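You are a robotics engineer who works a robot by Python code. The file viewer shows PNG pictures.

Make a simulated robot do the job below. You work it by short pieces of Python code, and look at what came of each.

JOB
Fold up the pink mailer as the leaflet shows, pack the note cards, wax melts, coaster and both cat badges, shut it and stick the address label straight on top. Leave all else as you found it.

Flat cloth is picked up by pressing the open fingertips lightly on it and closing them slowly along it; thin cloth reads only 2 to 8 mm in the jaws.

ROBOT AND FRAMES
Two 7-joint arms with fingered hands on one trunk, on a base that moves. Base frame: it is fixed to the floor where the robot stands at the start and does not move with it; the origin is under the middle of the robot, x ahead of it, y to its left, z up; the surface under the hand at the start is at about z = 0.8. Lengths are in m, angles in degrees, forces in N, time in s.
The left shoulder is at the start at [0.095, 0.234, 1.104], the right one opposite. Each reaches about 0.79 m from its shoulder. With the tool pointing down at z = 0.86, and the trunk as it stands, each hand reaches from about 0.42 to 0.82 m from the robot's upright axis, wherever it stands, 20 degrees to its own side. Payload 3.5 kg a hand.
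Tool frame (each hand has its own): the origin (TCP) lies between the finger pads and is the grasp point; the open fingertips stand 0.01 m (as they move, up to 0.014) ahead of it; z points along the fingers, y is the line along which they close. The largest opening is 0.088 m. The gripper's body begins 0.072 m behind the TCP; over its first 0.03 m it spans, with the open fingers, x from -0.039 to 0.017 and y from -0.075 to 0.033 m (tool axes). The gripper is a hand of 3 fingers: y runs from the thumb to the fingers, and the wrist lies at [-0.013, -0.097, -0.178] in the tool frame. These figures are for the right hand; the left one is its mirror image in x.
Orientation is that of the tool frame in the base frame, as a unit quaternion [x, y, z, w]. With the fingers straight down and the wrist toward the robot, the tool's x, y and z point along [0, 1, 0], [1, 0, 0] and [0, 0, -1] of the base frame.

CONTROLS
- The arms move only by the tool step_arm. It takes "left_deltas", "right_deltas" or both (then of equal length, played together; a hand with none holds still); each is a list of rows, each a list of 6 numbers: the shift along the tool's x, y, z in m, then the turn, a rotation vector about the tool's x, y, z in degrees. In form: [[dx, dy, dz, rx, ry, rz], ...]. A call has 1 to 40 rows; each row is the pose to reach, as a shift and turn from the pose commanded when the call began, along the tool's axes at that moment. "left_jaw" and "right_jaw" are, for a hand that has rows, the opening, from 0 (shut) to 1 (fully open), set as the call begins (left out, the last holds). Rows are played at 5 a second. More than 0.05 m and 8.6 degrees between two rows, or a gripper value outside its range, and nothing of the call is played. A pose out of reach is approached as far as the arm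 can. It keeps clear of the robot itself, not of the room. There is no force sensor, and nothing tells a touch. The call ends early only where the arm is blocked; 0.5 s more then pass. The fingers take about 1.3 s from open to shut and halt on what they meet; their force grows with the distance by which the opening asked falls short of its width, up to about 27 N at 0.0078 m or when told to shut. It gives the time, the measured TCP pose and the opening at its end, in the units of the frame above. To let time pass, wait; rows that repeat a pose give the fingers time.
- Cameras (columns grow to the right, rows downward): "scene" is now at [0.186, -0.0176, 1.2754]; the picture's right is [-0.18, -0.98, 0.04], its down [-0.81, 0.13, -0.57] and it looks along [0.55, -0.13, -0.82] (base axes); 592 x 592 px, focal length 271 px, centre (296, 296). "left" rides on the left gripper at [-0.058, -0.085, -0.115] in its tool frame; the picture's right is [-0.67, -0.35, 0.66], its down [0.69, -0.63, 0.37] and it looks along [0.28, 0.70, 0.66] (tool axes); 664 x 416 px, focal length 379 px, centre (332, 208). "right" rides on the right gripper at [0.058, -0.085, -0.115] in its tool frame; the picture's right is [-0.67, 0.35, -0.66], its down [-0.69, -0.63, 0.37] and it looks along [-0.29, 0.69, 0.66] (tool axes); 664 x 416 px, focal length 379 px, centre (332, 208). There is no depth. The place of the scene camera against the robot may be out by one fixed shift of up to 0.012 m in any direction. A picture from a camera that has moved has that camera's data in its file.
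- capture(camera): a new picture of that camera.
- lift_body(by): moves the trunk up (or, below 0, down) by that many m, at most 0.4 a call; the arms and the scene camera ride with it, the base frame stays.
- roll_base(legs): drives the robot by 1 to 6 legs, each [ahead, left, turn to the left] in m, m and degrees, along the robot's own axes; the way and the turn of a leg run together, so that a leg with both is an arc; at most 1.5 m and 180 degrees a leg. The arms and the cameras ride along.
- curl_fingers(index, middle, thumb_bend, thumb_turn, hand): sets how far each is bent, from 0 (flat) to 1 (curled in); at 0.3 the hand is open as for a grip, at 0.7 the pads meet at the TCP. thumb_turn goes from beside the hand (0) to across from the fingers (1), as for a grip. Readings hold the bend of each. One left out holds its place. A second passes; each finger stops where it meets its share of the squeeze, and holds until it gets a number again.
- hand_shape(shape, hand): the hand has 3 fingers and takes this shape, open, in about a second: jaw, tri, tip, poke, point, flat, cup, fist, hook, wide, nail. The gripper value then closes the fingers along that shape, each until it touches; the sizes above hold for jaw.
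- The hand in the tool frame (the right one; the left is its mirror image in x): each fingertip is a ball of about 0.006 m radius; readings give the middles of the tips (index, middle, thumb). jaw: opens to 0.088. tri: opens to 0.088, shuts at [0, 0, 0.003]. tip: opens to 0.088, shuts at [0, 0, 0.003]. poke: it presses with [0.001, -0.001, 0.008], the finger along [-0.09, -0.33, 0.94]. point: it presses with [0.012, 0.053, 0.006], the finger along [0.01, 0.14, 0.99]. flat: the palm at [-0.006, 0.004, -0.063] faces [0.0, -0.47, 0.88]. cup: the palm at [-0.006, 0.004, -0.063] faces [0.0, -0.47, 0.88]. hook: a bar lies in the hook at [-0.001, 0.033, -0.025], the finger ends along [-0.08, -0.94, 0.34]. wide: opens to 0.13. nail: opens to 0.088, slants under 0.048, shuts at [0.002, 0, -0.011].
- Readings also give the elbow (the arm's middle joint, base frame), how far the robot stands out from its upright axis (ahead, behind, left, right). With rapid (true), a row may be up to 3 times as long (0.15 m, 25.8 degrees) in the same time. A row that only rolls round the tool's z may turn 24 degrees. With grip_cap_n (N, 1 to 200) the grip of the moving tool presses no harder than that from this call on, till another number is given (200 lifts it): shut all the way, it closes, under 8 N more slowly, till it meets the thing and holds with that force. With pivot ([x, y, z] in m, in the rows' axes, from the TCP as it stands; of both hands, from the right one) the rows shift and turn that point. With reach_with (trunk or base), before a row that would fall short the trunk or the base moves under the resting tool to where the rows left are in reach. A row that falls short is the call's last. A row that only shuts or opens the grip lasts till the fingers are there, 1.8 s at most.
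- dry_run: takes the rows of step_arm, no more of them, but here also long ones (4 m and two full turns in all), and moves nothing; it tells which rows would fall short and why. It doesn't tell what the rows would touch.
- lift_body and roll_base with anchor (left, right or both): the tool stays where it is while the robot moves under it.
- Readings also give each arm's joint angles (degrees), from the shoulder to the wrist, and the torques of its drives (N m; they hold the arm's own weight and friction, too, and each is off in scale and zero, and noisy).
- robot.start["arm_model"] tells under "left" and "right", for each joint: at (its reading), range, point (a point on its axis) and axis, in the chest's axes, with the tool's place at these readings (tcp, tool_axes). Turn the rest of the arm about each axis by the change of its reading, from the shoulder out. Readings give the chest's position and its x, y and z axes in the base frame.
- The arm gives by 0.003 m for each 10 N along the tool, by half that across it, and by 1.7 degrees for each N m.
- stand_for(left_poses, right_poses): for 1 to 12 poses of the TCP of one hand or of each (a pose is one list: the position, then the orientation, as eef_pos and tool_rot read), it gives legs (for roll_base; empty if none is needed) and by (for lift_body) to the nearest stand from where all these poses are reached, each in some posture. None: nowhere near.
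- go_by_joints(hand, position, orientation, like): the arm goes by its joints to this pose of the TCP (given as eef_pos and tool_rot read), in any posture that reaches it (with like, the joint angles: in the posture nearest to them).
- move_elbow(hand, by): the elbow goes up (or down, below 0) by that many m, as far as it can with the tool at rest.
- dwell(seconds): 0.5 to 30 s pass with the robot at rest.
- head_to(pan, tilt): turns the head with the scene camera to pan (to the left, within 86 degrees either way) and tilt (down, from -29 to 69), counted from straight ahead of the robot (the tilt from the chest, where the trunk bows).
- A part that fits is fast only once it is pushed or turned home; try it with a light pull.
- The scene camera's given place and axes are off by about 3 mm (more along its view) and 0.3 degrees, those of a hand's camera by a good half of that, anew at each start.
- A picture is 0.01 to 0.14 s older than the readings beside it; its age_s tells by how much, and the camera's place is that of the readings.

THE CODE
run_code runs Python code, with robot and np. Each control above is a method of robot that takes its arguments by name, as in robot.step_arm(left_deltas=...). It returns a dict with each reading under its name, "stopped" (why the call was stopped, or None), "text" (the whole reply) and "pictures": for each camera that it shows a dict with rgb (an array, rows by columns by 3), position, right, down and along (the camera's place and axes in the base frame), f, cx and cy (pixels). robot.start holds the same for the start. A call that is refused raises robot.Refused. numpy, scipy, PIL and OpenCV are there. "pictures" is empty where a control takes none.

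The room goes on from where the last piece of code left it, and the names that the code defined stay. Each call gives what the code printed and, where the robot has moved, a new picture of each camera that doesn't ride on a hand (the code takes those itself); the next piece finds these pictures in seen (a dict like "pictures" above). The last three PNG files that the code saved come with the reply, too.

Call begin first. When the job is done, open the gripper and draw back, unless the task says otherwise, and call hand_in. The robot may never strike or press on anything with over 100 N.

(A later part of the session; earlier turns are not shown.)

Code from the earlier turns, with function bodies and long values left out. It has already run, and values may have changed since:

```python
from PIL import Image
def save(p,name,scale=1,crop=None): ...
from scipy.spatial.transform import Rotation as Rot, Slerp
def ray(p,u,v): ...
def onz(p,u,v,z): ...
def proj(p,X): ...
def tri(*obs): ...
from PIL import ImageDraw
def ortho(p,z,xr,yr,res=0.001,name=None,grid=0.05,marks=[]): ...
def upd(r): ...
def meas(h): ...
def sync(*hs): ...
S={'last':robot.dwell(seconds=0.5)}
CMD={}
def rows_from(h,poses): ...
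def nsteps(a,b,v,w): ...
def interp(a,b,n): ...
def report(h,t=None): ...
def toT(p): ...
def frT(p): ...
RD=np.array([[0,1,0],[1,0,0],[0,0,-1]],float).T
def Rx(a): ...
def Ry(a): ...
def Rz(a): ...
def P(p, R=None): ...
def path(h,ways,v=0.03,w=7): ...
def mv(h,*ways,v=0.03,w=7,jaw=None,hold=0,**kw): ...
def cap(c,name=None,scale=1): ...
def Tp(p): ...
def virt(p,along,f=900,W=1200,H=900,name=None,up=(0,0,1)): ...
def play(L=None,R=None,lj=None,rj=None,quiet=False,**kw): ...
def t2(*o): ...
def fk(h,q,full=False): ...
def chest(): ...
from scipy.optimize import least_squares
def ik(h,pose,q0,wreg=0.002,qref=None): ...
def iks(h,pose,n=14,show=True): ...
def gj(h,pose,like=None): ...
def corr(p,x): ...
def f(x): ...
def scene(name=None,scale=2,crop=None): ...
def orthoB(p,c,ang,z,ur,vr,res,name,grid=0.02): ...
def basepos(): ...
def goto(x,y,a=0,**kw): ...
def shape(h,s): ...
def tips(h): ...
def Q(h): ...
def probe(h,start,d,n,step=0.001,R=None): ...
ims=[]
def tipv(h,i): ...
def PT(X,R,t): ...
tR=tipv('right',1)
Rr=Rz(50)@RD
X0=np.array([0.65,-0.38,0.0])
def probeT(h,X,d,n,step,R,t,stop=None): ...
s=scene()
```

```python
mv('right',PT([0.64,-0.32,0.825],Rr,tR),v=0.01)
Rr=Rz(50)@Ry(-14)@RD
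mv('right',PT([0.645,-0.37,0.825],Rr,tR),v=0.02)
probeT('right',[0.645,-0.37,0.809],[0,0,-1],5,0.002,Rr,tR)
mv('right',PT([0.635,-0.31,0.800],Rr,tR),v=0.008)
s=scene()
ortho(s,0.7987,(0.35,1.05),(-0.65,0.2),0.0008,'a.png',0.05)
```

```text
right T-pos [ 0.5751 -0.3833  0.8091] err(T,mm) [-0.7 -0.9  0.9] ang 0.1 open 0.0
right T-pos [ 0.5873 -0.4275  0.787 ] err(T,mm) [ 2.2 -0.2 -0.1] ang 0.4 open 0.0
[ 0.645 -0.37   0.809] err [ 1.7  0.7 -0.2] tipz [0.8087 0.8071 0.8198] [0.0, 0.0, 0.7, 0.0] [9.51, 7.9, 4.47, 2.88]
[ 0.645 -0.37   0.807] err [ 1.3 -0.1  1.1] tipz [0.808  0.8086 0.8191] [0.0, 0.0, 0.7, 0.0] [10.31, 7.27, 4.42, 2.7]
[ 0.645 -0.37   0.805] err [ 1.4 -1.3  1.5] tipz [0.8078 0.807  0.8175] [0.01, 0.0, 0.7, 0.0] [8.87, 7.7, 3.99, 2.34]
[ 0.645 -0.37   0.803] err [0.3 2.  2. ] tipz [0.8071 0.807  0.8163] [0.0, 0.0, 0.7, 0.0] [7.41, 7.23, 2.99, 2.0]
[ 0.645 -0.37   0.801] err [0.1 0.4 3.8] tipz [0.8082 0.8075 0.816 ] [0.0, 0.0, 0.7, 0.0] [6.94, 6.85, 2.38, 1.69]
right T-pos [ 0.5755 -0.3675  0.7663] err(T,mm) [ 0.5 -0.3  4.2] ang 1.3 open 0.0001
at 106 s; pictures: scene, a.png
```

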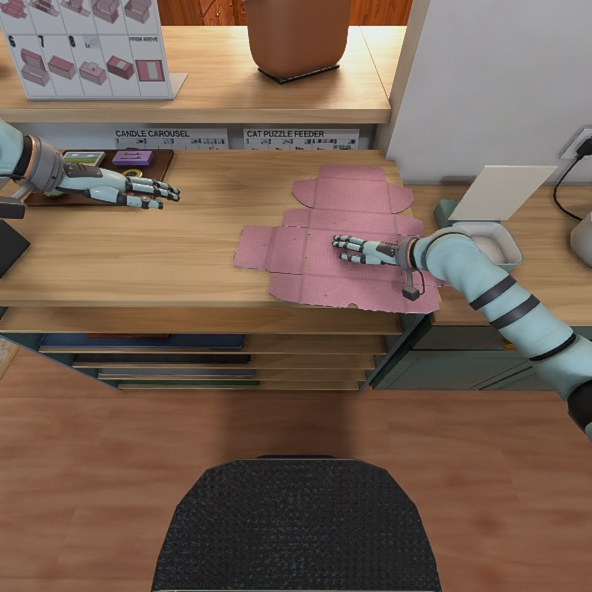

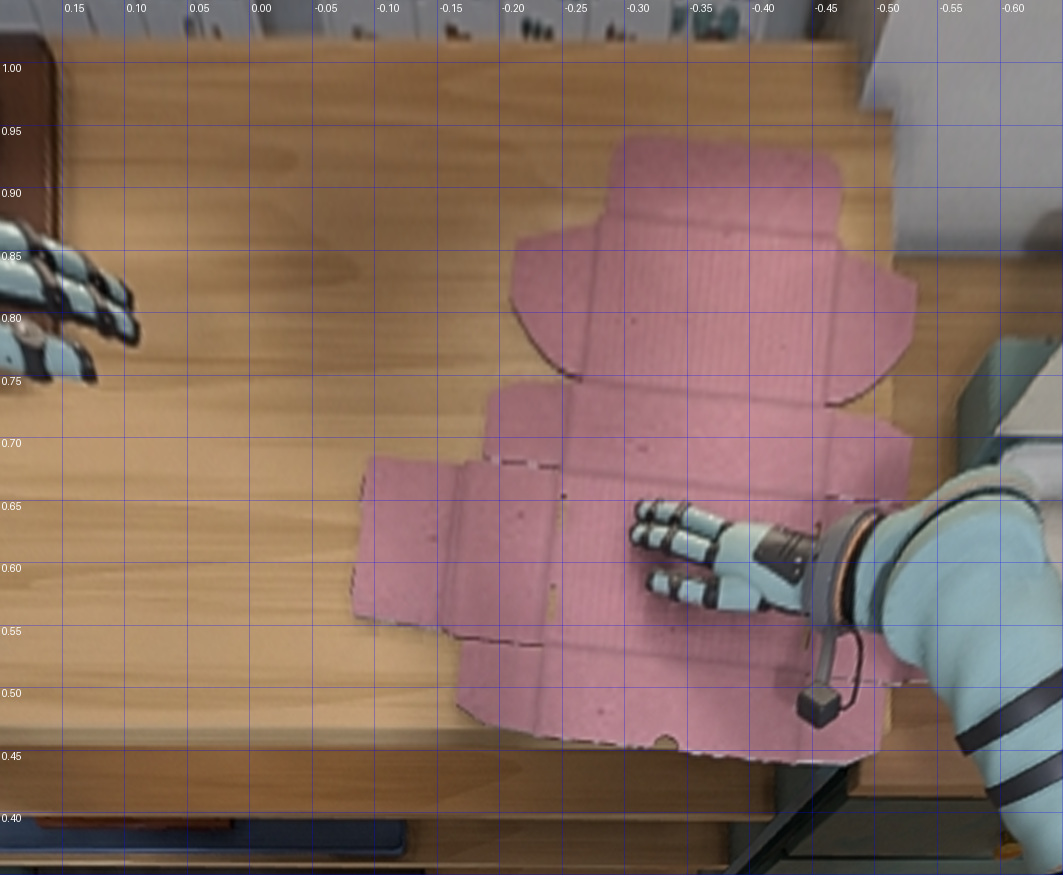

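```python
ZB=0.7987
def mir(pl): return [(u,-v) for u,v in pl]
earF=[(-0.072,0.105),(-0.072,0.167),(-0.075,0.170),(-0.125,0.170),(-0.139,0.146),(-0.141,0.105)]
earB=[(-u,v) for u,v in earF]
wing=[(0.146,0.096),(0.152,0.117),(0.173,0.141),(0.203,0.161),(0.25,0.161),(0.272,0.096)]
rect=lambda u0,u1,v0,v1:[(u0,v0),(u0,v1),(u1,v1),(u1,v0)]
# name:(parent,point,outward dir,polygon)
PAN={'base':(None,None,None,rect(-.0695,.0695,-.1085,.1085)),
'F':('base',(-.0695,0),(-1,0),rect(-.0695,-.1425,-.105,.105)),
'B':('base',(.0695,0),(1,0),rect(.0695,.1435,-.105,.105)),
'lid':('B',(.1435,0),(1,0),rect(.1435,.278,-.096,.096)),
'tuck':('lid',(.278,0),(1,0),[(.278,-.092),(.278,.092),(.333,.091),(.347,.078),(.347,-.078),(.333,-.091)])}
for s_,sg in(('L',1),('R',-1)):
    m=(lambda p:p) if sg>0 else mir
    PAN['eF'+s_]=('F',(0,.105*sg),(0,sg),m(earF)); PAN['eB'+s_]=('B',(0,.105*sg),(0,sg),m(earB))
    PAN['w'+s_]=('lid',(0,.096*sg),(0,sg),m(wing))
    PAN['o'+s_]=('base',(0,.1085*sg),(0,sg),m(rect(-.071,.071,.1085,.183)))
    PAN['s'+s_]=('o'+s_,(0,.183*sg),(0,sg),m(rect(-.066,.066,.183,.189)))
    PAN['i'+s_]=('s'+s_,(0,.189*sg),(0,sg),m(rect(-.064,.064,.189,.260)))
BX=dict(x=0.590,y=-0.346,a=-6.0)
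def pxf(name,st):
    par,pt,d,_=PAN[name]
    if par is None: return Rz(st['a']),np.array([st['x'],st['y'],st.get('z',ZB)])
    R,t=pxf(par,st); ax=np.cross([d[0],d[1],0],[0,0,1]); c=np.array([pt[0],pt[1],0])
    Ri=Rot.from_rotvec(ax*np.radians(st.get(name,0))).as_matrix()
    return R@Ri,t+R@(c-Ri@c)
def pp(name,u,v,w=0,st=None):
    R,t=pxf(name,st or BX); return R@np.array([u,v,w])+t
def Bp(u,v,z): return pp('base',u,v,z)
def over(p,name,scale=3,crop=None,st=None,marks=[],wire=True,only=None):
    st=st or BX
    H,W=p['rgb'].shape[:2]; crop=crop or (0,0,W,H)
    im=Image.fromarray(p['rgb']).crop(crop); im=im.resize((int(im.width*scale),int(im.height*scale)),Image.BICUBIC); d=ImageDraw.Draw(im,'RGBA')
    f=lambda X:tuple((proj(p,X)-crop[:2])*scale)
    if wire:
      for k,(_,_,_,pl) in PAN.items():
        if only and k not in only: continue
        X=[pp(k,u,v,0,st) for u,v in pl]
        if min((x-p['position'])@p['along'] for x in X)<0.01: continue
        q=[f(x) for x in X]; d.line(q+q[:1],fill=(0,255,0,170),width=1)
    for m in marks:
        a,b=f(m); d.ellipse([a-3,b-3,a+3,b+3],outline=(0,0,255,255))
    if name: im.save(name)
    S['crop']=(crop,scale)
    return im
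def fit(obs,keys,st=None,crop=None,show=True):
    # obs: (pic,panel,u,v,px,py) in raw pixels
    st=dict(st or BX); sc=np.array([0.001 if k in'xyz' else 1 for k in keys]); x0=np.array([st.get(k,0) for k in keys],float)
    def mk(x): s=dict(st); s.update(dict(zip(keys,map(float,x0+x*sc)))); return s
    def f(x):
        s=mk(x); return np.r_[np.concatenate([proj(p,pp(n,u,v,0,s))-[a,b] for p,n,u,v,a,b in obs]),x*1e-3]
    sol=least_squares(f,np.zeros(len(keys))); s=mk(sol.x)
    if show: print({k:round(s[k],4) for k in keys},'res',np.round(f(sol.x)[:-len(keys)],1))
    return s
mv('right',PT([0.635,-0.31,0.83],Rr,tR),v=0.01)
mv('right',PT([0.52,-0.42,0.90],Rz(60)@Ry(-14)@RD,tR))
goto(0.0,-0.28)
s=scene(); over(s,'a.png',4,(190,150,490,350))
tL=tipv('left',1);print(tL)
print(ik('left',PT(Bp(0.035,0.02,0.008),Rz(-96)@RD,tL),Q('left')))
for yaw in(40,55,70):
    print(yaw,ik('right',PT([0.455,-0.38,0.785],Rz(yaw)@Ry(-18)@RD,tR),Q('right')))
```

```text
right T-pos [ 0.5751 -0.3679  0.7934] err(T,mm) [ 0.  -0.6  1.3] ang 0.2 open 0.0807
right T-pos [ 0.4699 -0.4868  0.8612] err(T,mm) [-1.1 -0.  -0.9] ang 0.1 open 0.0807
base [ 0.0027 -0.277   0.1   ] None
[ 0.0089  0.0893 -0.0169]
{'q': array([  77.,   13.,  -20.,   33.,  100., -100.,  -48.]), 'ep': np.float64(0.0), 'ea': np.float64(0.0), 'margin': 31, 'elbow': array([ 0.375, -0.065,  0.986])}
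40 {'q': array([  0.,  34., -19., 131.,  48., -58.,  11.]), 'ep': np.float64(0.0), 'ea': np.float64(0.0), 'margin': 13, 'elbow': array([ 0.048, -0.685,  0.832])}
55 {'q': array([ 10.,  51., -23., 124.,  72., -47.,  -7.]), 'ep': np.float64(0.0), 'ea': np.float64(0.0), 'margin': 20, 'elbow': array([ 0.103, -0.746,  0.885])}
70 {'q': array([ 14.,  45., -16., 113., 100., -65., -31.]), 'ep': np.float64(0.0), 'ea': np.float64(0.0), 'margin': 31, 'elbow': array([ 0.125, -0.725,  0.867])}
at 110 s; pictures: scene, a.png
```

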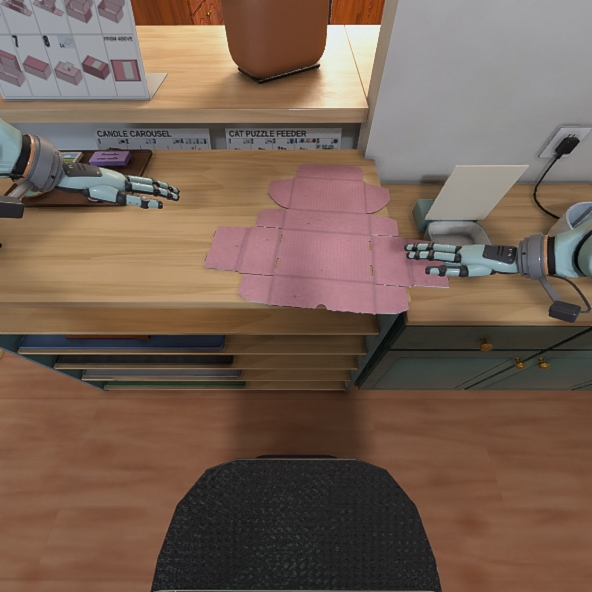

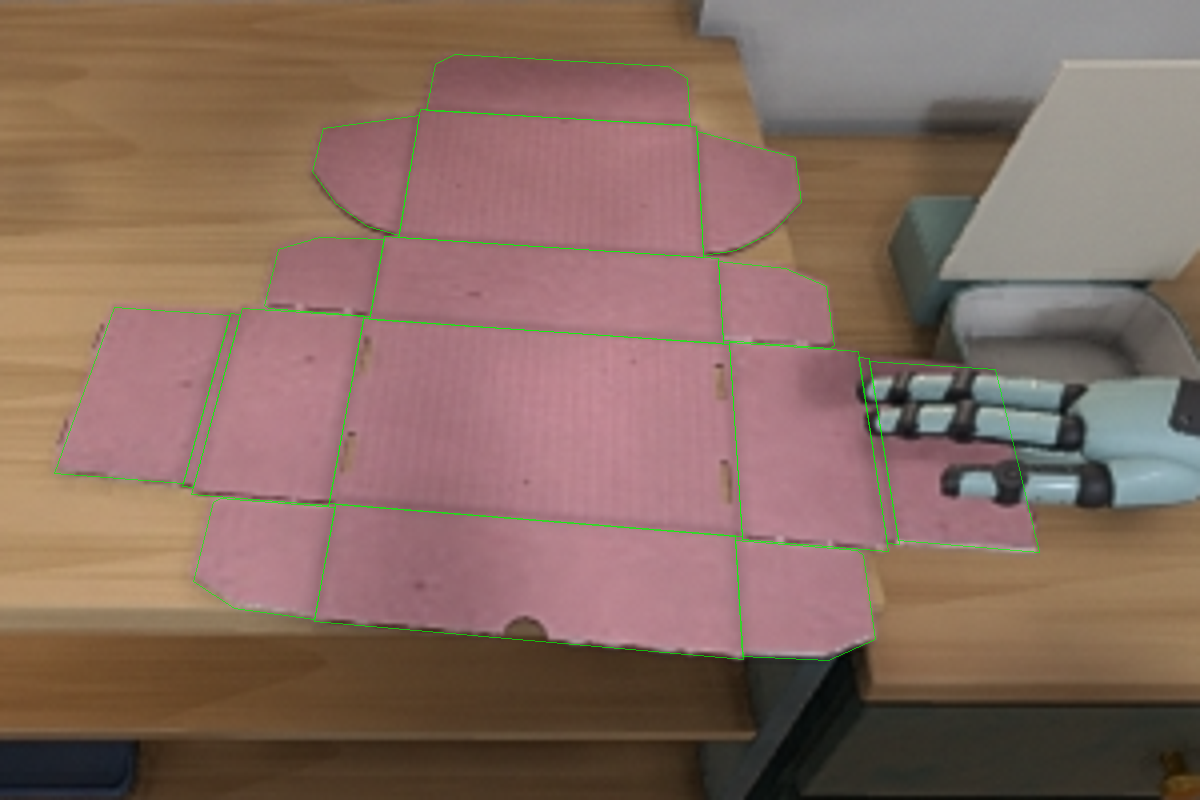

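```python
Rl=Rz(-88)@RD
H0=Bp(0.02,0.0,0)
mv('left',PT(H0+[0,0.05,0.10],Rl,tL),PT(H0+[0,0,0.02],Rl,tL),v=0.03)
probeT('left',H0+[0,0,0.010],[0,0,-1],6,0.002,Rl,tL)
Rr=Rz(52)@Ry(-18)@RD
mv('right',PT([0.41,-0.42,0.87],Rr,tR),PT([0.41,-0.42,0.775],Rr,tR),v=0.02)
X=pp('F',-0.1325,-0.06,-0.02);print(X)
mv('right',PT(X,Rr,tR),v=0.01)
print(Q('right'),S['last']['right_elbow'])
s=scene(); over(s,'a.png',4,(190,190,490,390),wire=False)
```

```text
left T-pos [ 0.5997 -0.2575  0.8035] err(T,mm) [1.8 1.7 1.7] ang 0.1 open 0.0805
[ 0.6099 -0.3481  0.8087] err [0.8 0.7 0.7] tipz [0.8123 0.8092 0.832 ] [0.01, 0.01, 0.7, 0.0] [14.71, 5.88, 4.91, 2.17]
[ 0.6099 -0.3481  0.8067] err [1.9 0.3 1.6] tipz [0.8113 0.8083 0.8309] [0.01, 0.0, 0.7, 0.0] [14.2, 4.9, 4.46, 1.59]
[ 0.6099 -0.3481  0.8047] err [-0.5  1.3  2.6] tipz [0.8109 0.8079 0.8302] [0.01, 0.0, 0.7, 0.0] [13.44, 5.12, 3.72, 1.67]
[ 0.6099 -0.3481  0.8027] err [-0.  -0.3  2.1] tipz [0.8084 0.8077 0.8277] [0.0, 0.0, 0.7, 0.0] [12.83, 4.71, 4.02, 1.76]
[ 0.6099 -0.3481  0.8007] err [-0.1  0.6  3. ] tipz [0.8088 0.8068 0.8268] [0.0, 0.0, 0.7, 0.0] [12.19, 5.15, 2.81, 1.71]
[ 0.6099 -0.3481  0.7987] err [-0.8  0.5  4.5] tipz [0.8093 0.8074 0.8268] [0.0, 0.0, 0.7, 0.0] [10.86, 4.15, 2.03, 1.5]
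right T-pos [ 0.3527 -0.4775  0.7317] err(T,mm) [-1.2 -0.4  0.2] ang 0.2 open 0.0807
[ 0.452  -0.3918  0.7787]
right T-pos [ 0.395  -0.4485  0.7348] err(T,mm) [-0.8  0.4 -0.4] ang 0.2 open 0.0807
[4.9, 47.7, -19.7, 124.6, 69.4, -48.3, -7.2] [-0.141, -0.7263, 0.8722]
at 123 s; pictures: scene, a.png
```

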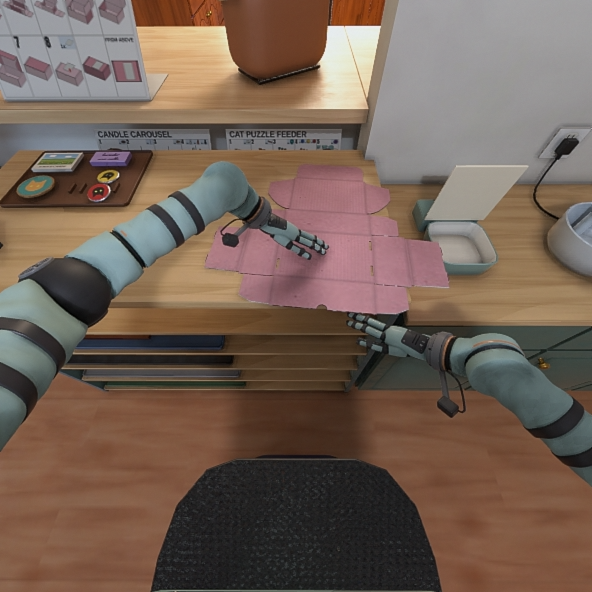

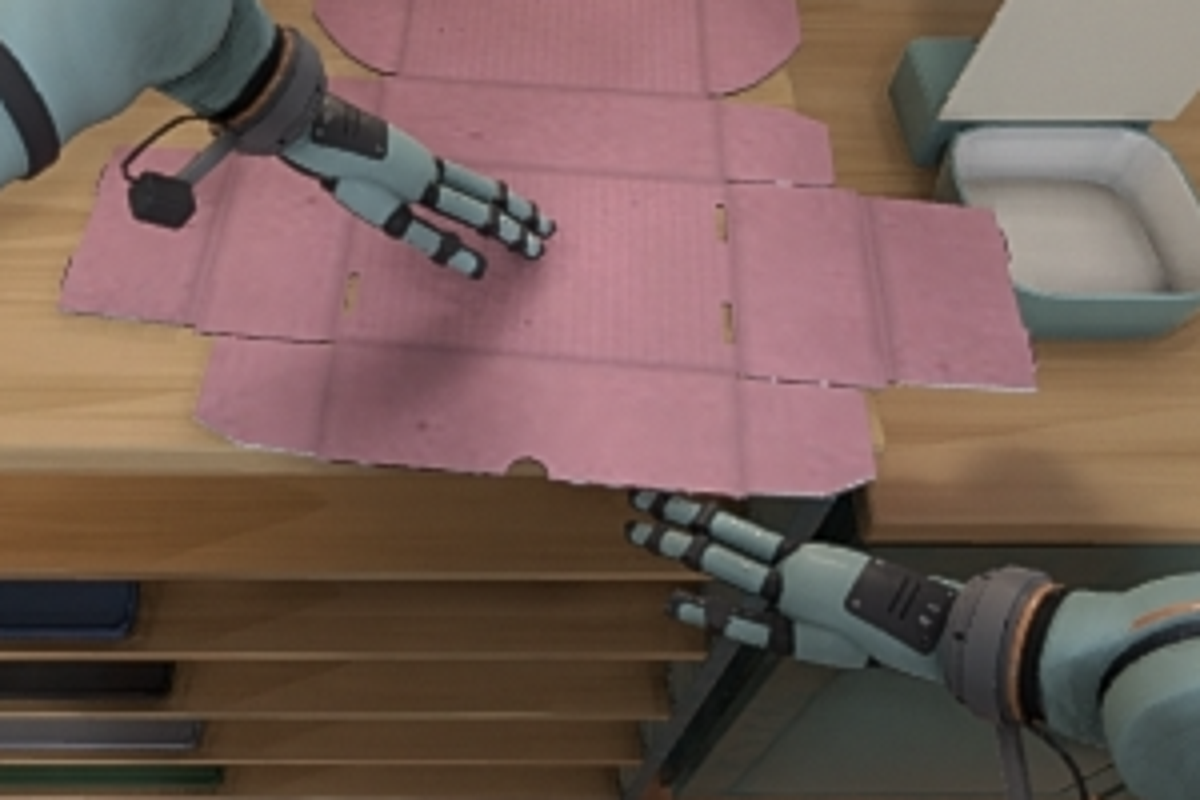

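```python
def arcpts(name,u,v,w,angs,**st):
    return [pp(name,u,v,w,{**BX,**st,name:a}) for a in angs]
ways=[PT(pp('F',-0.1325,-0.06,-0.010),Rr,tR)]+[PT(pp('F',-0.1325+0.008*min(1,a/40),-0.06+0.03*a/60,-0.010,{**BX,'F':a}),Rr,tR) for a in range(6,61,6)]
mv('right',*ways,v=0.008)
s=scene(); over(s,'a.png',4,(190,190,490,390),st={**BX,'F':60})
pr=Tp(cap('right','r.png',1.5))
```

```text
right T-pos [ 0.4232 -0.4212  0.7971] err(T,mm) [-2.5  0.7 -0.7] ang 0.1 open 0.0807
at 126 s; pictures: scene, a.png, r.png
```

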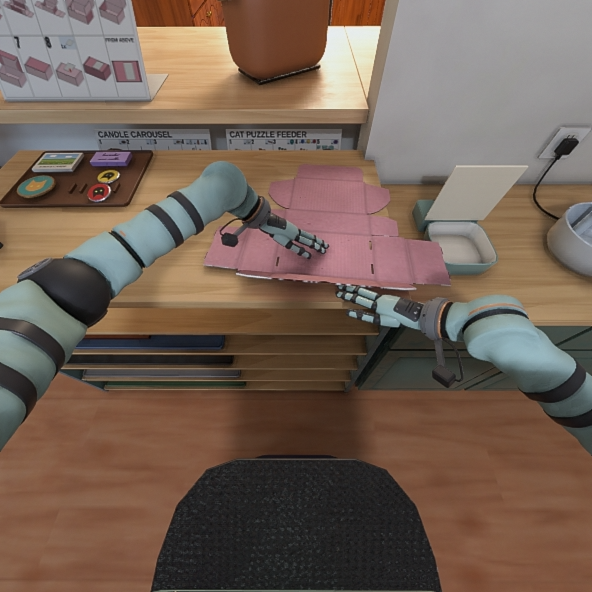

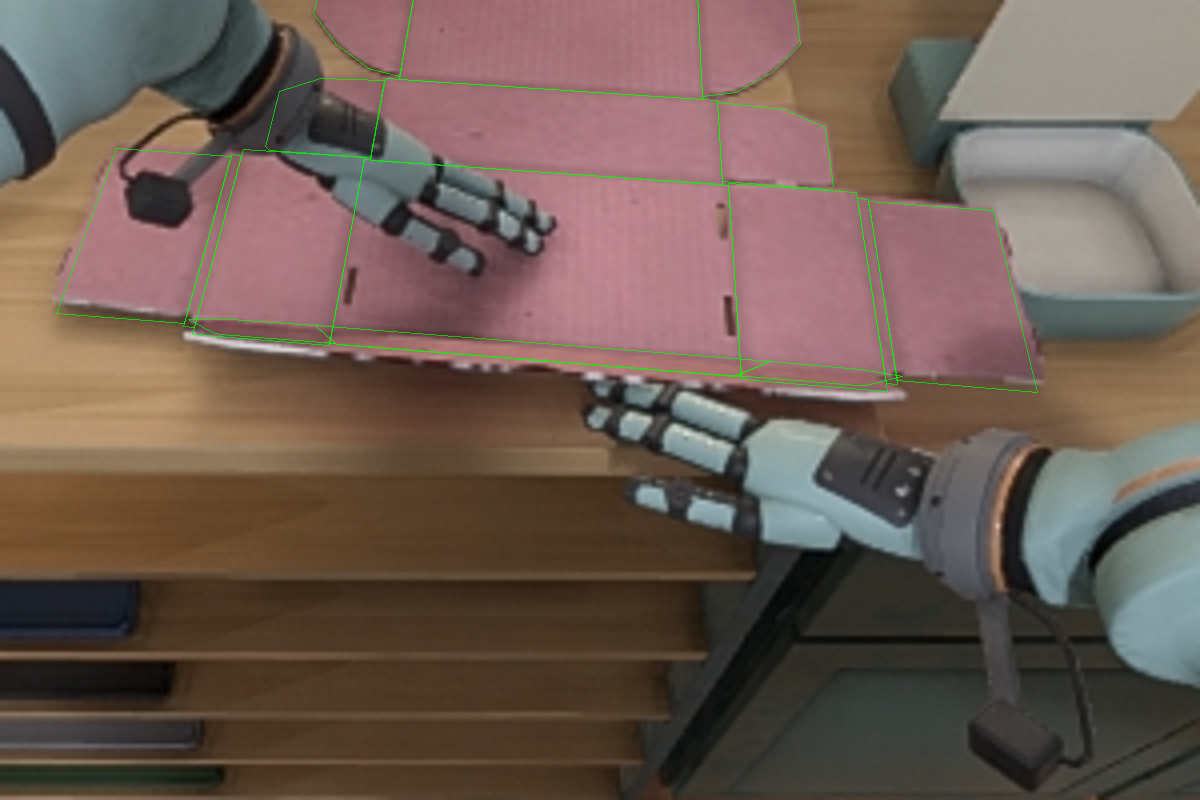

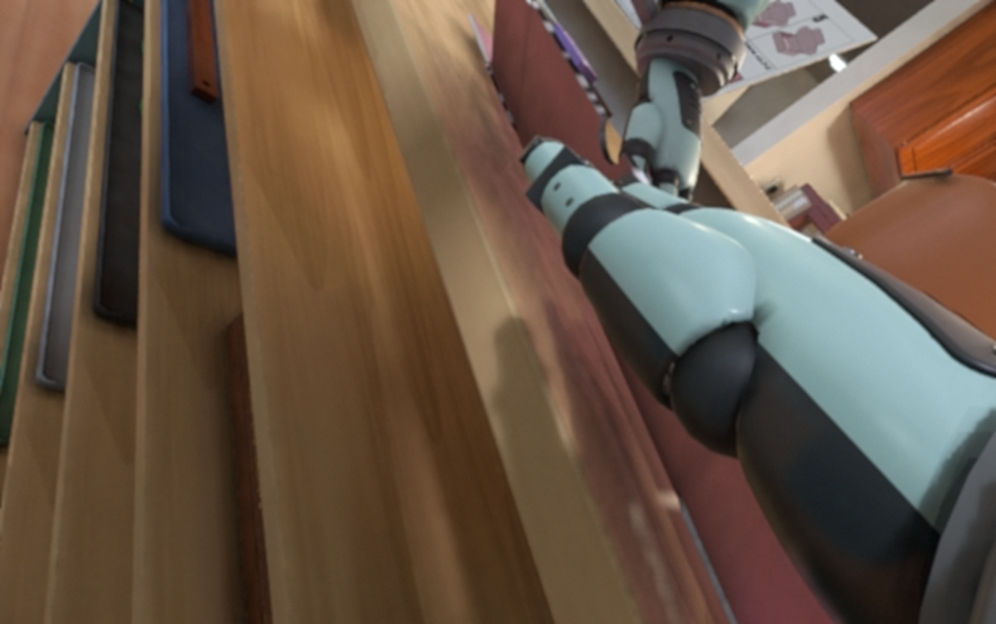

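```python
def stat(h):
    r=S['last']; report(h); print('   tips',tips(h).tolist().__repr__()[:0],np.round(tips(h),4).tolist(),r[h+'_bend'],r[h+'_joint torques'])
stat('left');stat('right')
ways=[PT(pp('F',-0.1245,-0.03,-0.010,{**BX,'F':a}),Rr,tR) for a in range(66,91,6)]
mv('right',*ways,v=0.008)
stat('left');stat('right')
s=scene(); over(s,'a.png',4,(190,190,490,390),st={**BX,'F':90})
pl=Tp(cap('left')); over(pl,'l.png',2,st={**BX,'F':90})
```

```text
left T-pos [ 0.5972 -0.2609  0.7895] err(T,mm) [-0.7 -1.7  7.7] ang 2.2 open 0.0805
   tips  [[0.5916, -0.3415, 0.8131], [0.6094, -0.3501, 0.8099], [0.5642, -0.3078, 0.8307]] [0.0, 0.0, 0.7, 0.0] [7.78, 4.63, -0.75, 0.24, -1.1, -1.66, -0.1]
right T-pos [ 0.4232 -0.4212  0.7971] err(T,mm) [-2.5  0.7 -0.7] ang 0.1 open 0.0807
   tips  [[0.4583, -0.3593, 0.8418], [0.4793, -0.3648, 0.8385], [0.4172, -0.3748, 0.8485]] [0.0, 0.01, 0.7, 0.0] [7.39, 5.18, 5.13, 3.3, -0.16, 1.26, 0.14]
right T-pos [ 0.4497 -0.4245  0.8086] err(T,mm) [-1.9  0.1 -1.6] ang 0.7 open 0.0807
left T-pos [ 0.5978 -0.2612  0.789 ] err(T,mm) [-0.1 -2.1  7.2] ang 2.0 open 0.0001
   tips  [[0.5905, -0.3414, 0.8128], [0.6107, -0.349, 0.8095], [0.5649, -0.3083, 0.83]] [0.0, 0.01, 0.7, 0.0] [8.31, 5.42, -0.33, -0.46, -1.3, -1.93, -0.11]
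right T-pos [ 0.4497 -0.4245  0.8086] err(T,mm) [-1.9  0.1 -1.6] ang 0.7 open 0.0807
   tips  [[0.4843, -0.3621, 0.853], [0.5039, -0.3648, 0.85], [0.4434, -0.3779, 0.8598]] [0.0, 0.0, 0.7, 0.0] [8.37, 7.1, 6.0, 2.54, -0.45, 1.15, 0.28]
at 128 s; pictures: scene, a.png, l.png
```

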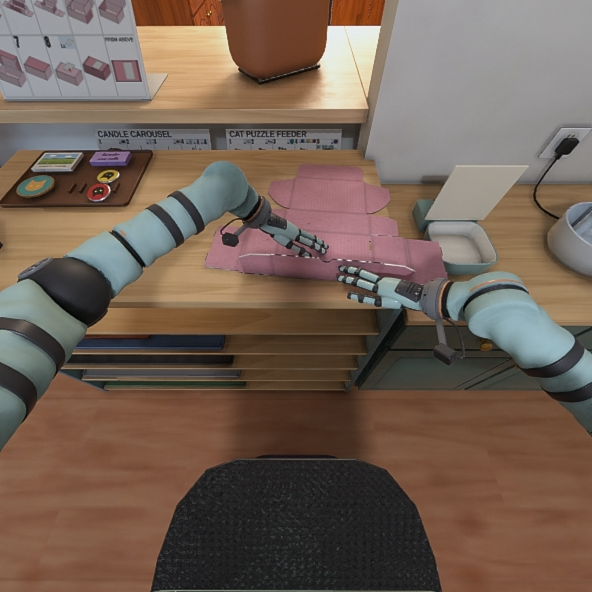

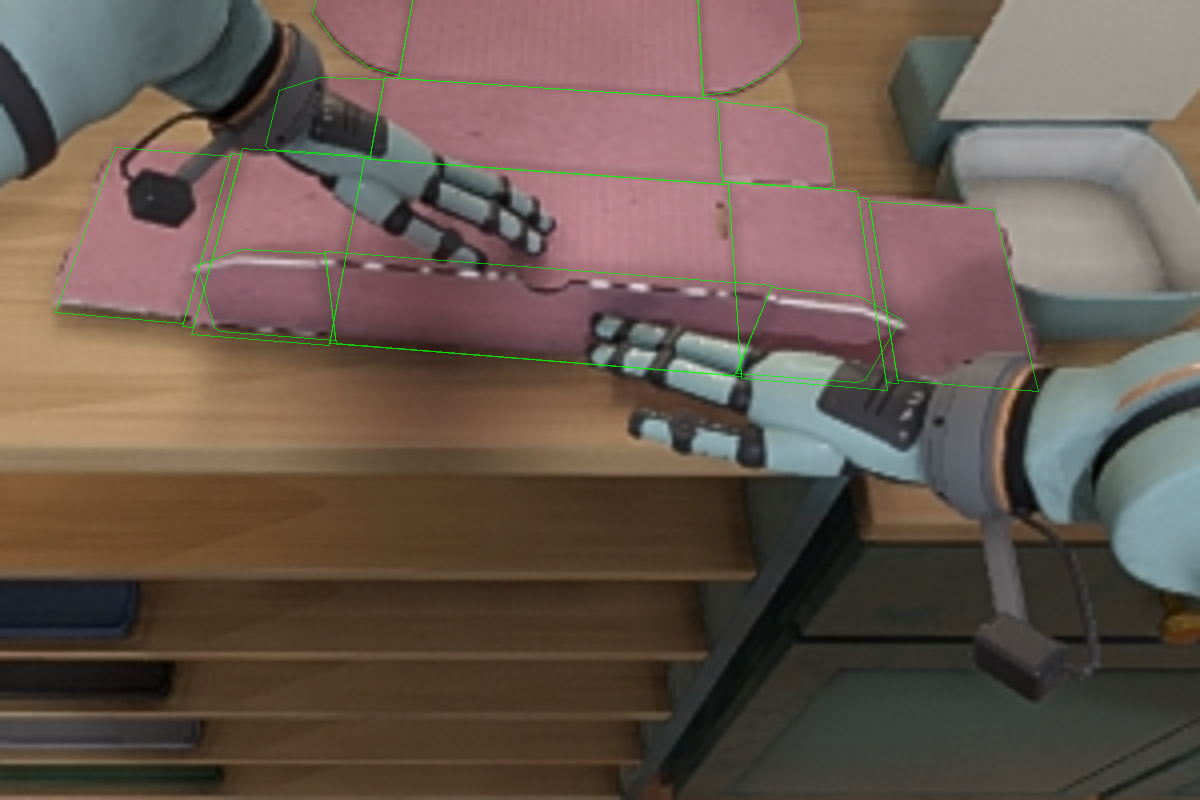

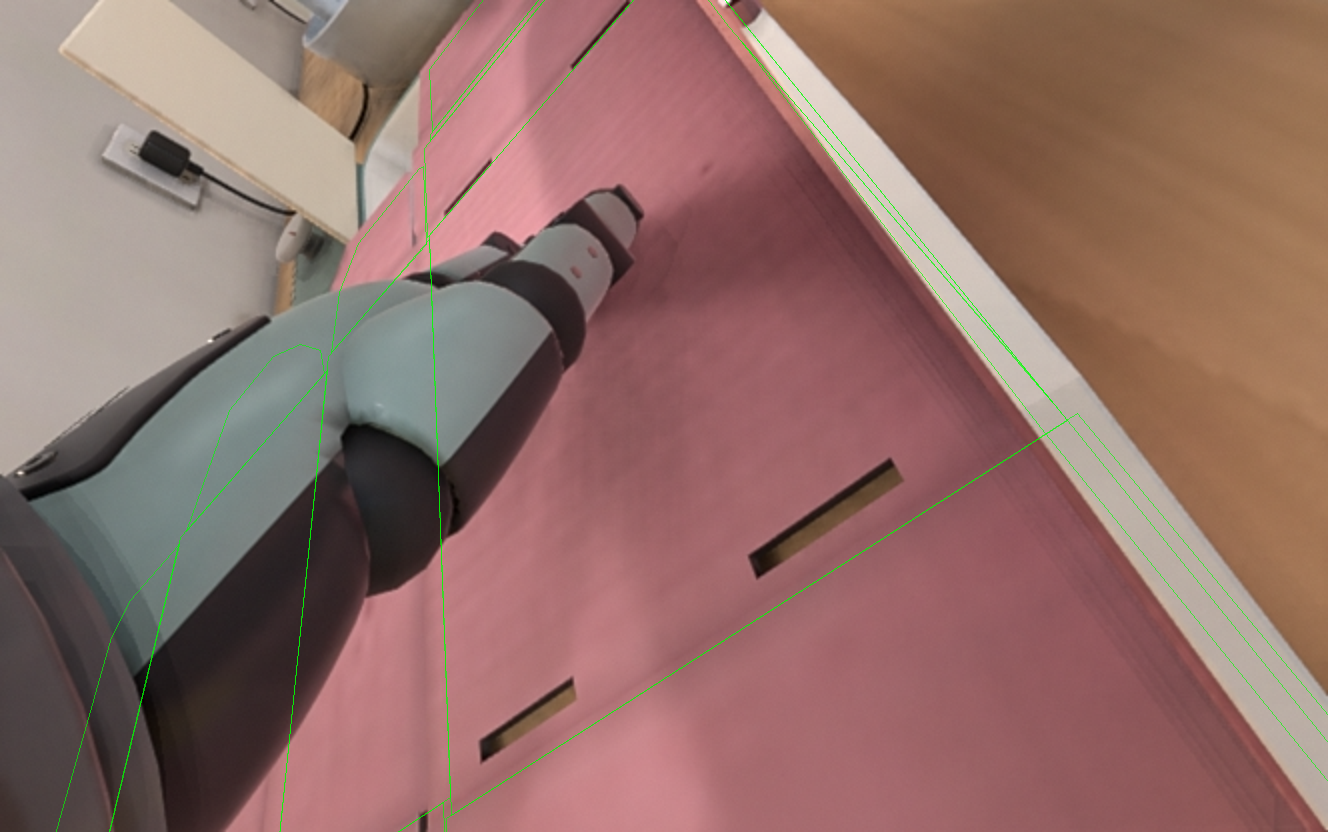

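```python
ways=[PT(pp('F',-0.1245,-0.03,-0.010,{**BX,'F':a}),Rr,tR) for a in range(84,29,-6)]
mv('right',*ways,v=0.008)
stat('left')
s=scene(); over(s,'a.png',4,(190,190,490,390),st={**BX,'F':60})
pl=Tp(cap('left')); over(pl,'l.png',1.5,st={**BX,'F':60})
pr=Tp(cap('right')); over(pr,'r.png',1.5,st={**BX,'F':60})
```

```text
right T-pos [ 0.4102 -0.4206  0.7724] err(T,mm) [ 1.  -0.5 -1.6] ang 0.2 open 0.0807
left T-pos [ 0.5977 -0.2608  0.788 ] err(T,mm) [-0.2 -1.7  6.2] ang 1.6 open 0.0001
   tips  [[0.5901, -0.3412, 0.8113], [0.6102, -0.3489, 0.8065], [0.5646, -0.308, 0.8287]] [0.0, 0.0, 0.7, 0.0] [8.79, 5.11, 0.49, 0.49, -0.91, -1.45, -0.08]
at 131 s; pictures: scene, a.png, l.png, r.png
```

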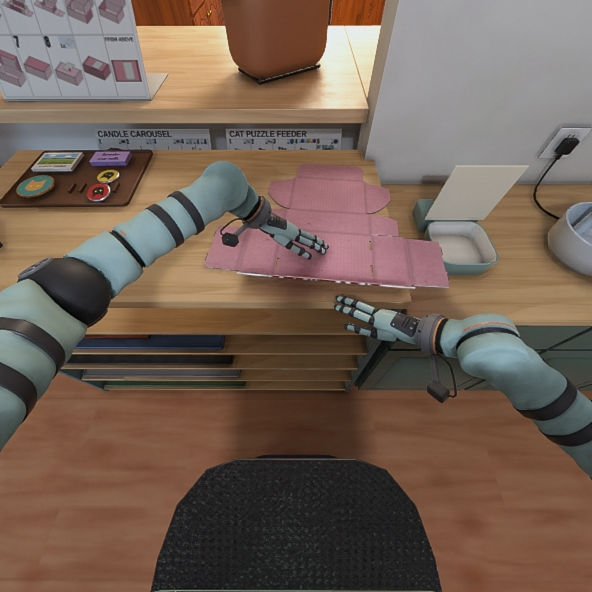

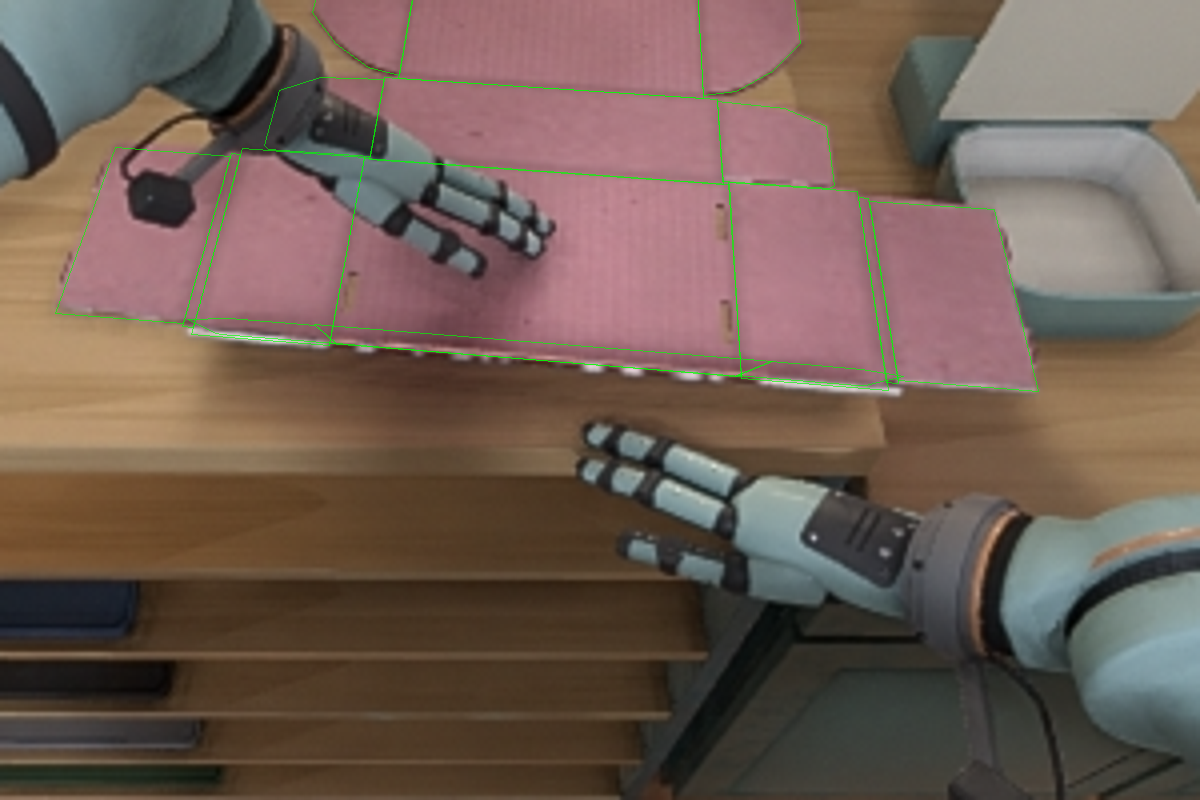

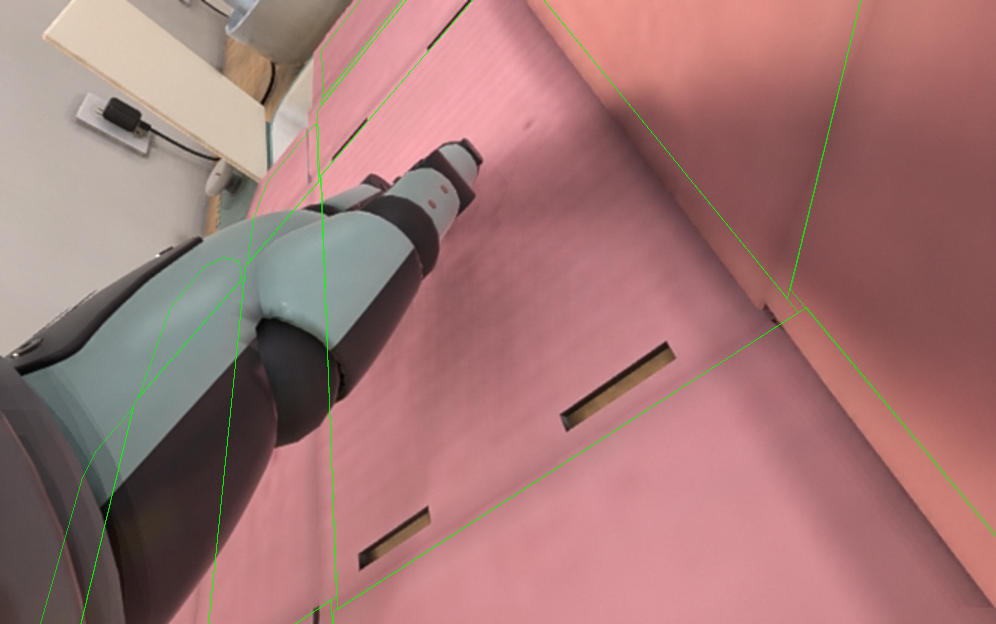

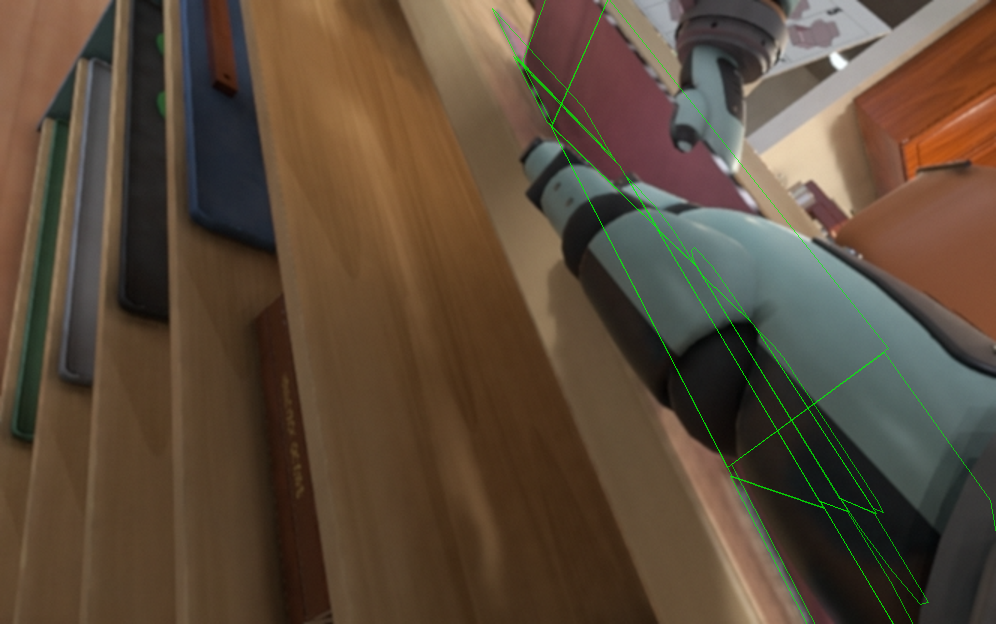

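```python
def curl(h,**k): 
    r=upd(robot.curl_fingers(hand=h,**k)); return r
mv('left',PT(H0+[0,0,0.03],Rl,tL),v=0.01)
r=curl('left',thumb_bend=1.0,thumb_turn=0.6); print(r['left_fingertips'])
H0=Bp(0.03,-0.01,0)
Rl=Rz(-96)@Rx(0)@RD
mv('left',PT(H0+[0,0,0.03],Rl,tL),PT(H0+[0,0,0.0],Rl,tL),v=0.01)
stat('left')
ways=[PT(pp('F',-0.1245,-0.03,-0.010,{**BX,'F':a}),Rr,tR) for a in list(range(41,126,7))]
mv('right',*ways,v=0.01,hold=3)
stat('left');stat('right')
s=scene(); over(s,'a.png',4,(190,190,490,390),st={**BX,'F':125})
ways=[PT(pp('F',-0.1245,-0.03,-0.010,{**BX,'F':a}),Rr,tR) for a in range(118,60,-7)]
mv('right',*ways,v=0.01)
s=scene(); over(s,'b.png',4,(190,190,490,390),st={**BX,'F':90})
```

```text
left T-pos [ 0.5949 -0.2583  0.8134] err(T,mm) [-3.   0.8  1.6] ang 0.1 open 0.0001
[[-0.0107, 0.0806, -0.0211], [0.0087, 0.0871, -0.0128], [-0.0321, 0.0343, -0.0401]]
left T-pos [ 0.6198 -0.269   0.7869] err(T,mm) [0.5 0.4 5.1] ang 1.3 open 0.0401
left T-pos [ 0.6198 -0.269   0.7869] err(T,mm) [0.5 0.4 5.1] ang 1.3 open 0.0401
   tips  [[0.6008, -0.3476, 0.8097], [0.6192, -0.3598, 0.8067], [0.5845, -0.2985, 0.8263]] [0.0, 0.0, 0.98, 0.08] [11.52, 3.22, 1.41, 1.88, -0.21, -0.11, -0.02]
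right T-pos [ 0.4831 -0.4272  0.8069] err(T,mm) [-1.7  0.9  0.9] ang 0.8 open 0.0807
left T-pos [ 0.6184 -0.2691  0.7848] err(T,mm) [-0.9  0.3  3. ] ang 1.3 open 0.04
   tips  [[0.5999, -0.3477, 0.8077], [0.6214, -0.3606, 0.8059], [0.5834, -0.2987, 0.8243]] [0.0, 0.0, 0.97, 0.08] [12.58, 3.96, 1.77, 1.83, -0.24, -0.6, -0.14]
right T-pos [ 0.4831 -0.4272  0.8069] err(T,mm) [-1.7  0.9  0.9] ang 0.8 open 0.0807
   tips  [[0.5173, -0.3654, 0.8523], [0.5398, -0.3698, 0.8556], [0.4763, -0.3812, 0.8585]] [0.0, 0.0, 0.7, 0.0] [6.86, 6.27, 4.51, 1.86, -0.28, 0.55, 0.12]
right T-pos [ 0.4261 -0.4206  0.8006] err(T,mm) [-1.   1.4  1.5] ang 0.2 open 0.0807
at 141 s; pictures: scene, a.png, b.png
```

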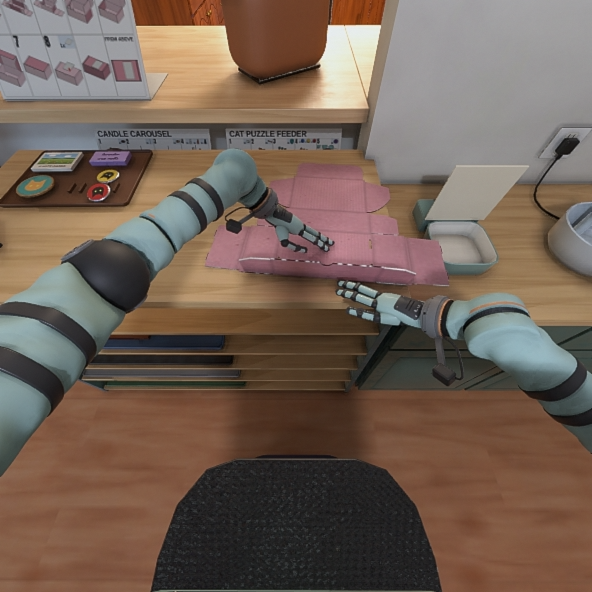

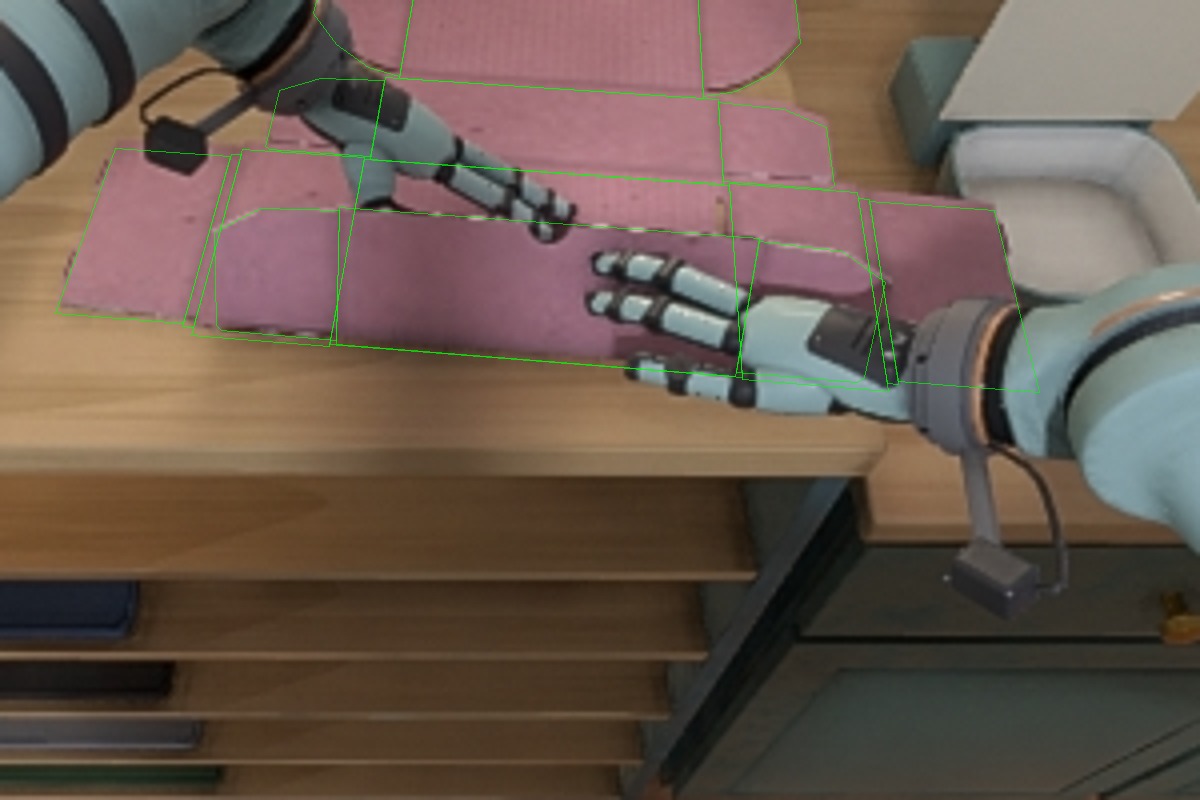

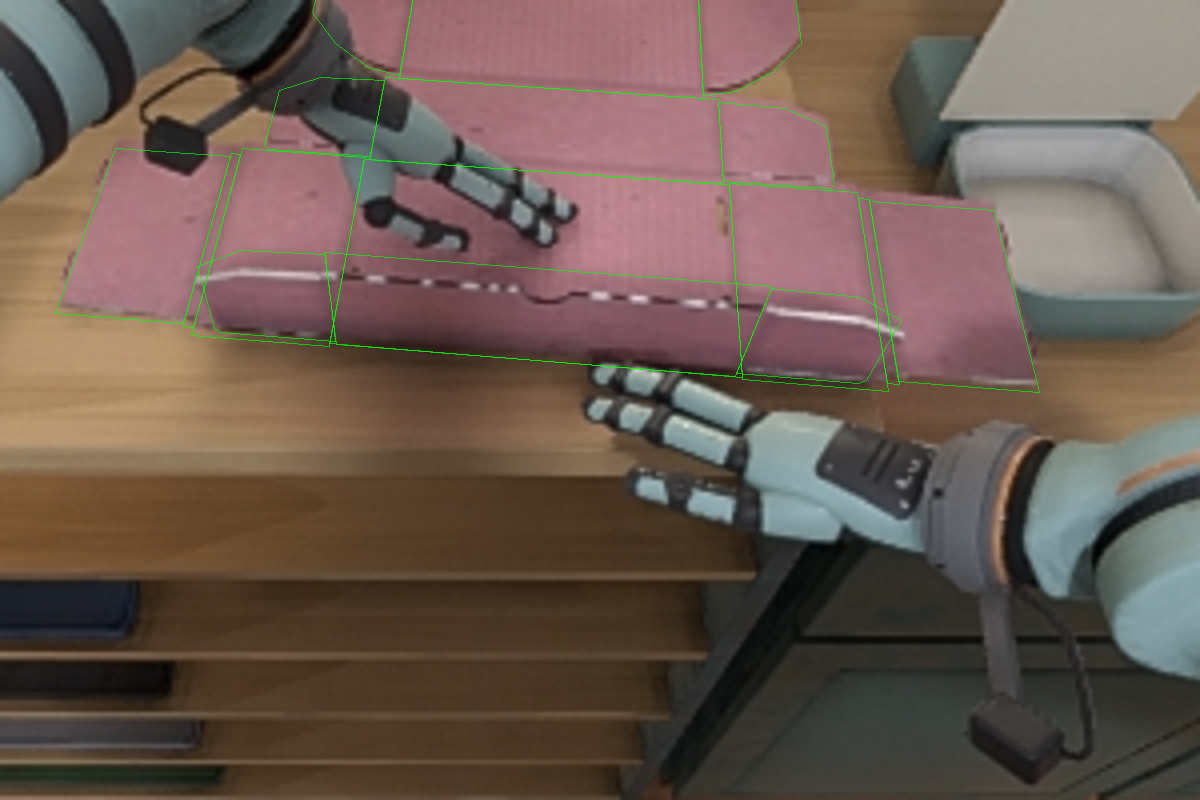

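```python
mv('left',PT(H0+[0,0,0.05],Rl,tL),v=0.01)
shape('left','point'); r=curl('left',index=0.0); r=curl('left',middle=0.0); print(r['left_fingertips'],r['left_bend'])
H0=Bp(0.048,-0.01,0)
mv('left',PT(H0+[0,0,0.05],Rl,tL),PT(H0+[0,0,0.001],Rl,tL),v=0.01)
stat('left')
s=scene(); over(s,'b.png',4,(190,190,490,390),st={**BX,'F':82})
```

```text
left T-pos [ 0.6195 -0.27    0.8334] err(T,mm) [ 0.3 -0.6  1.6] ang 0.1 open 0.0397
[[-0.0083, 0.0804, -0.02], [0.0075, 0.0111, -0.0149], [-0.0154, 0.0268, -0.0221]] [0.0, 0.75, 0.99, 0.87]
NOTE: ['left hand out of reach, approached as far as the arm can: row 6 (row 6: the arm is stretched; short by 0.006 m and 0.0 degrees)']
left T-pos [ 0.6382 -0.2707  0.8012] err(T,mm) [ 1.   0.5 18.4] ang 0.9 open 0.0407
Traceback (most recent call last):
  File "code35", line 5, in <module>
    mv('left',PT(H0+[0,0,0.05],Rl,tL),PT(H0+[0,0,0.001],Rl,tL),v=0.01)
    ~~^^^^^^^^^^^^^^^^^^^^^^^^^^^^^^^^^^^^^^^^^^^^^^^^^^^^^^^^^^^^^^^^
  File "code5", line 55, in mv
    return play(L=ps,lj=jaw,**kw) if h=='left' else play(R=ps,rj=jaw,**kw)
           ~~~~^^^^^^^^^^^^^^^^^^
  File "code11", line 25, in play
    raise RuntimeError('move ended short: %s %s'%(r['stopped'],big))
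RuntimeError: move ended short: None ['left']
at 147 s; pictures: scene
```

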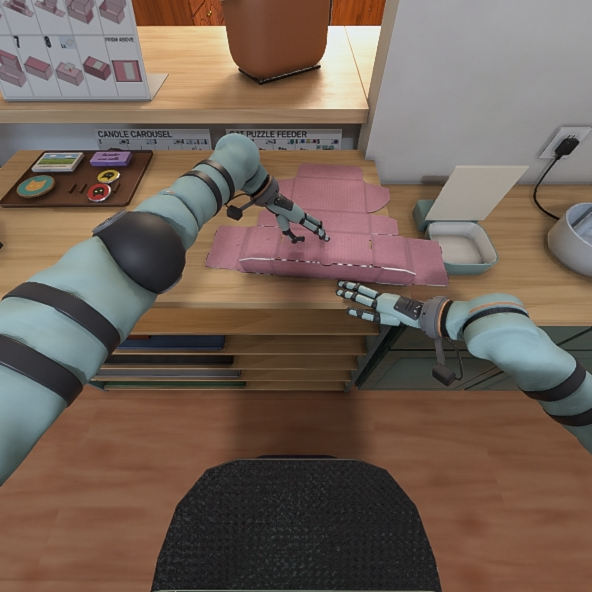

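```python
mv('left',PT(H0+[-0.01,0.03,0.07],Rl,tL),v=0.015)
shape('left','flat'); r=curl('left',thumb_bend=0.2,thumb_turn=0.9); print(r['left_fingertips'],r['left_bend'])
r=curl('left',thumb_bend=0.75); print(r['left_fingertips'],r['left_bend'])
r=upd(robot.lift_body(by=-0.08,anchor='both')); sync(); print(r['stopped'],r['chest position'],r['chest axes'],r['trunk travel left (down, up)'],r['stands out'],Q('left'),Q('right'))
report('left');report('right')
```

```text
left T-pos [ 0.6231 -0.2421  0.8499] err(T,mm) [-4.  -0.8 -1.9] ang 1.0 open 0.0398
[[-0.0104, 0.0801, -0.0192], [0.0089, 0.0888, -0.0166], [-0.0685, -0.032, -0.0214]] [0.0, 0.01, 0.33, 0.38]
[[-0.0104, 0.0801, -0.0192], [0.0089, 0.0888, -0.0166], [-0.0108, -0.0095, 0.0031]] [0.0, 0.01, 0.75, 0.83]
None [-0.0171, -0.2897, 1.0156] [[0.9052, -0.2805, -0.3194], [0.2962, 0.9551, 0.0007], [0.3049, -0.0953, 0.9476]] [-0.105, 0.349] [0.702, 0.262, 0.381, 0.555] [92.7, 37.6, -50.1, 65.8, 130.8, -95.8, -22.6] [24.8, 57.2, -10.2, 143.3, 77.3, -69.8, 27.4]
left T-pos [ 0.6244 -0.2419  0.851 ] err(T,mm) [0. 0. 0.] ang 0.0 open 0.0748
right T-pos [ 0.4276 -0.4206  0.8012] err(T,mm) [0. 0. 0.] ang 0.0 open 0.0807
at 154 s; pictures: scene
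```

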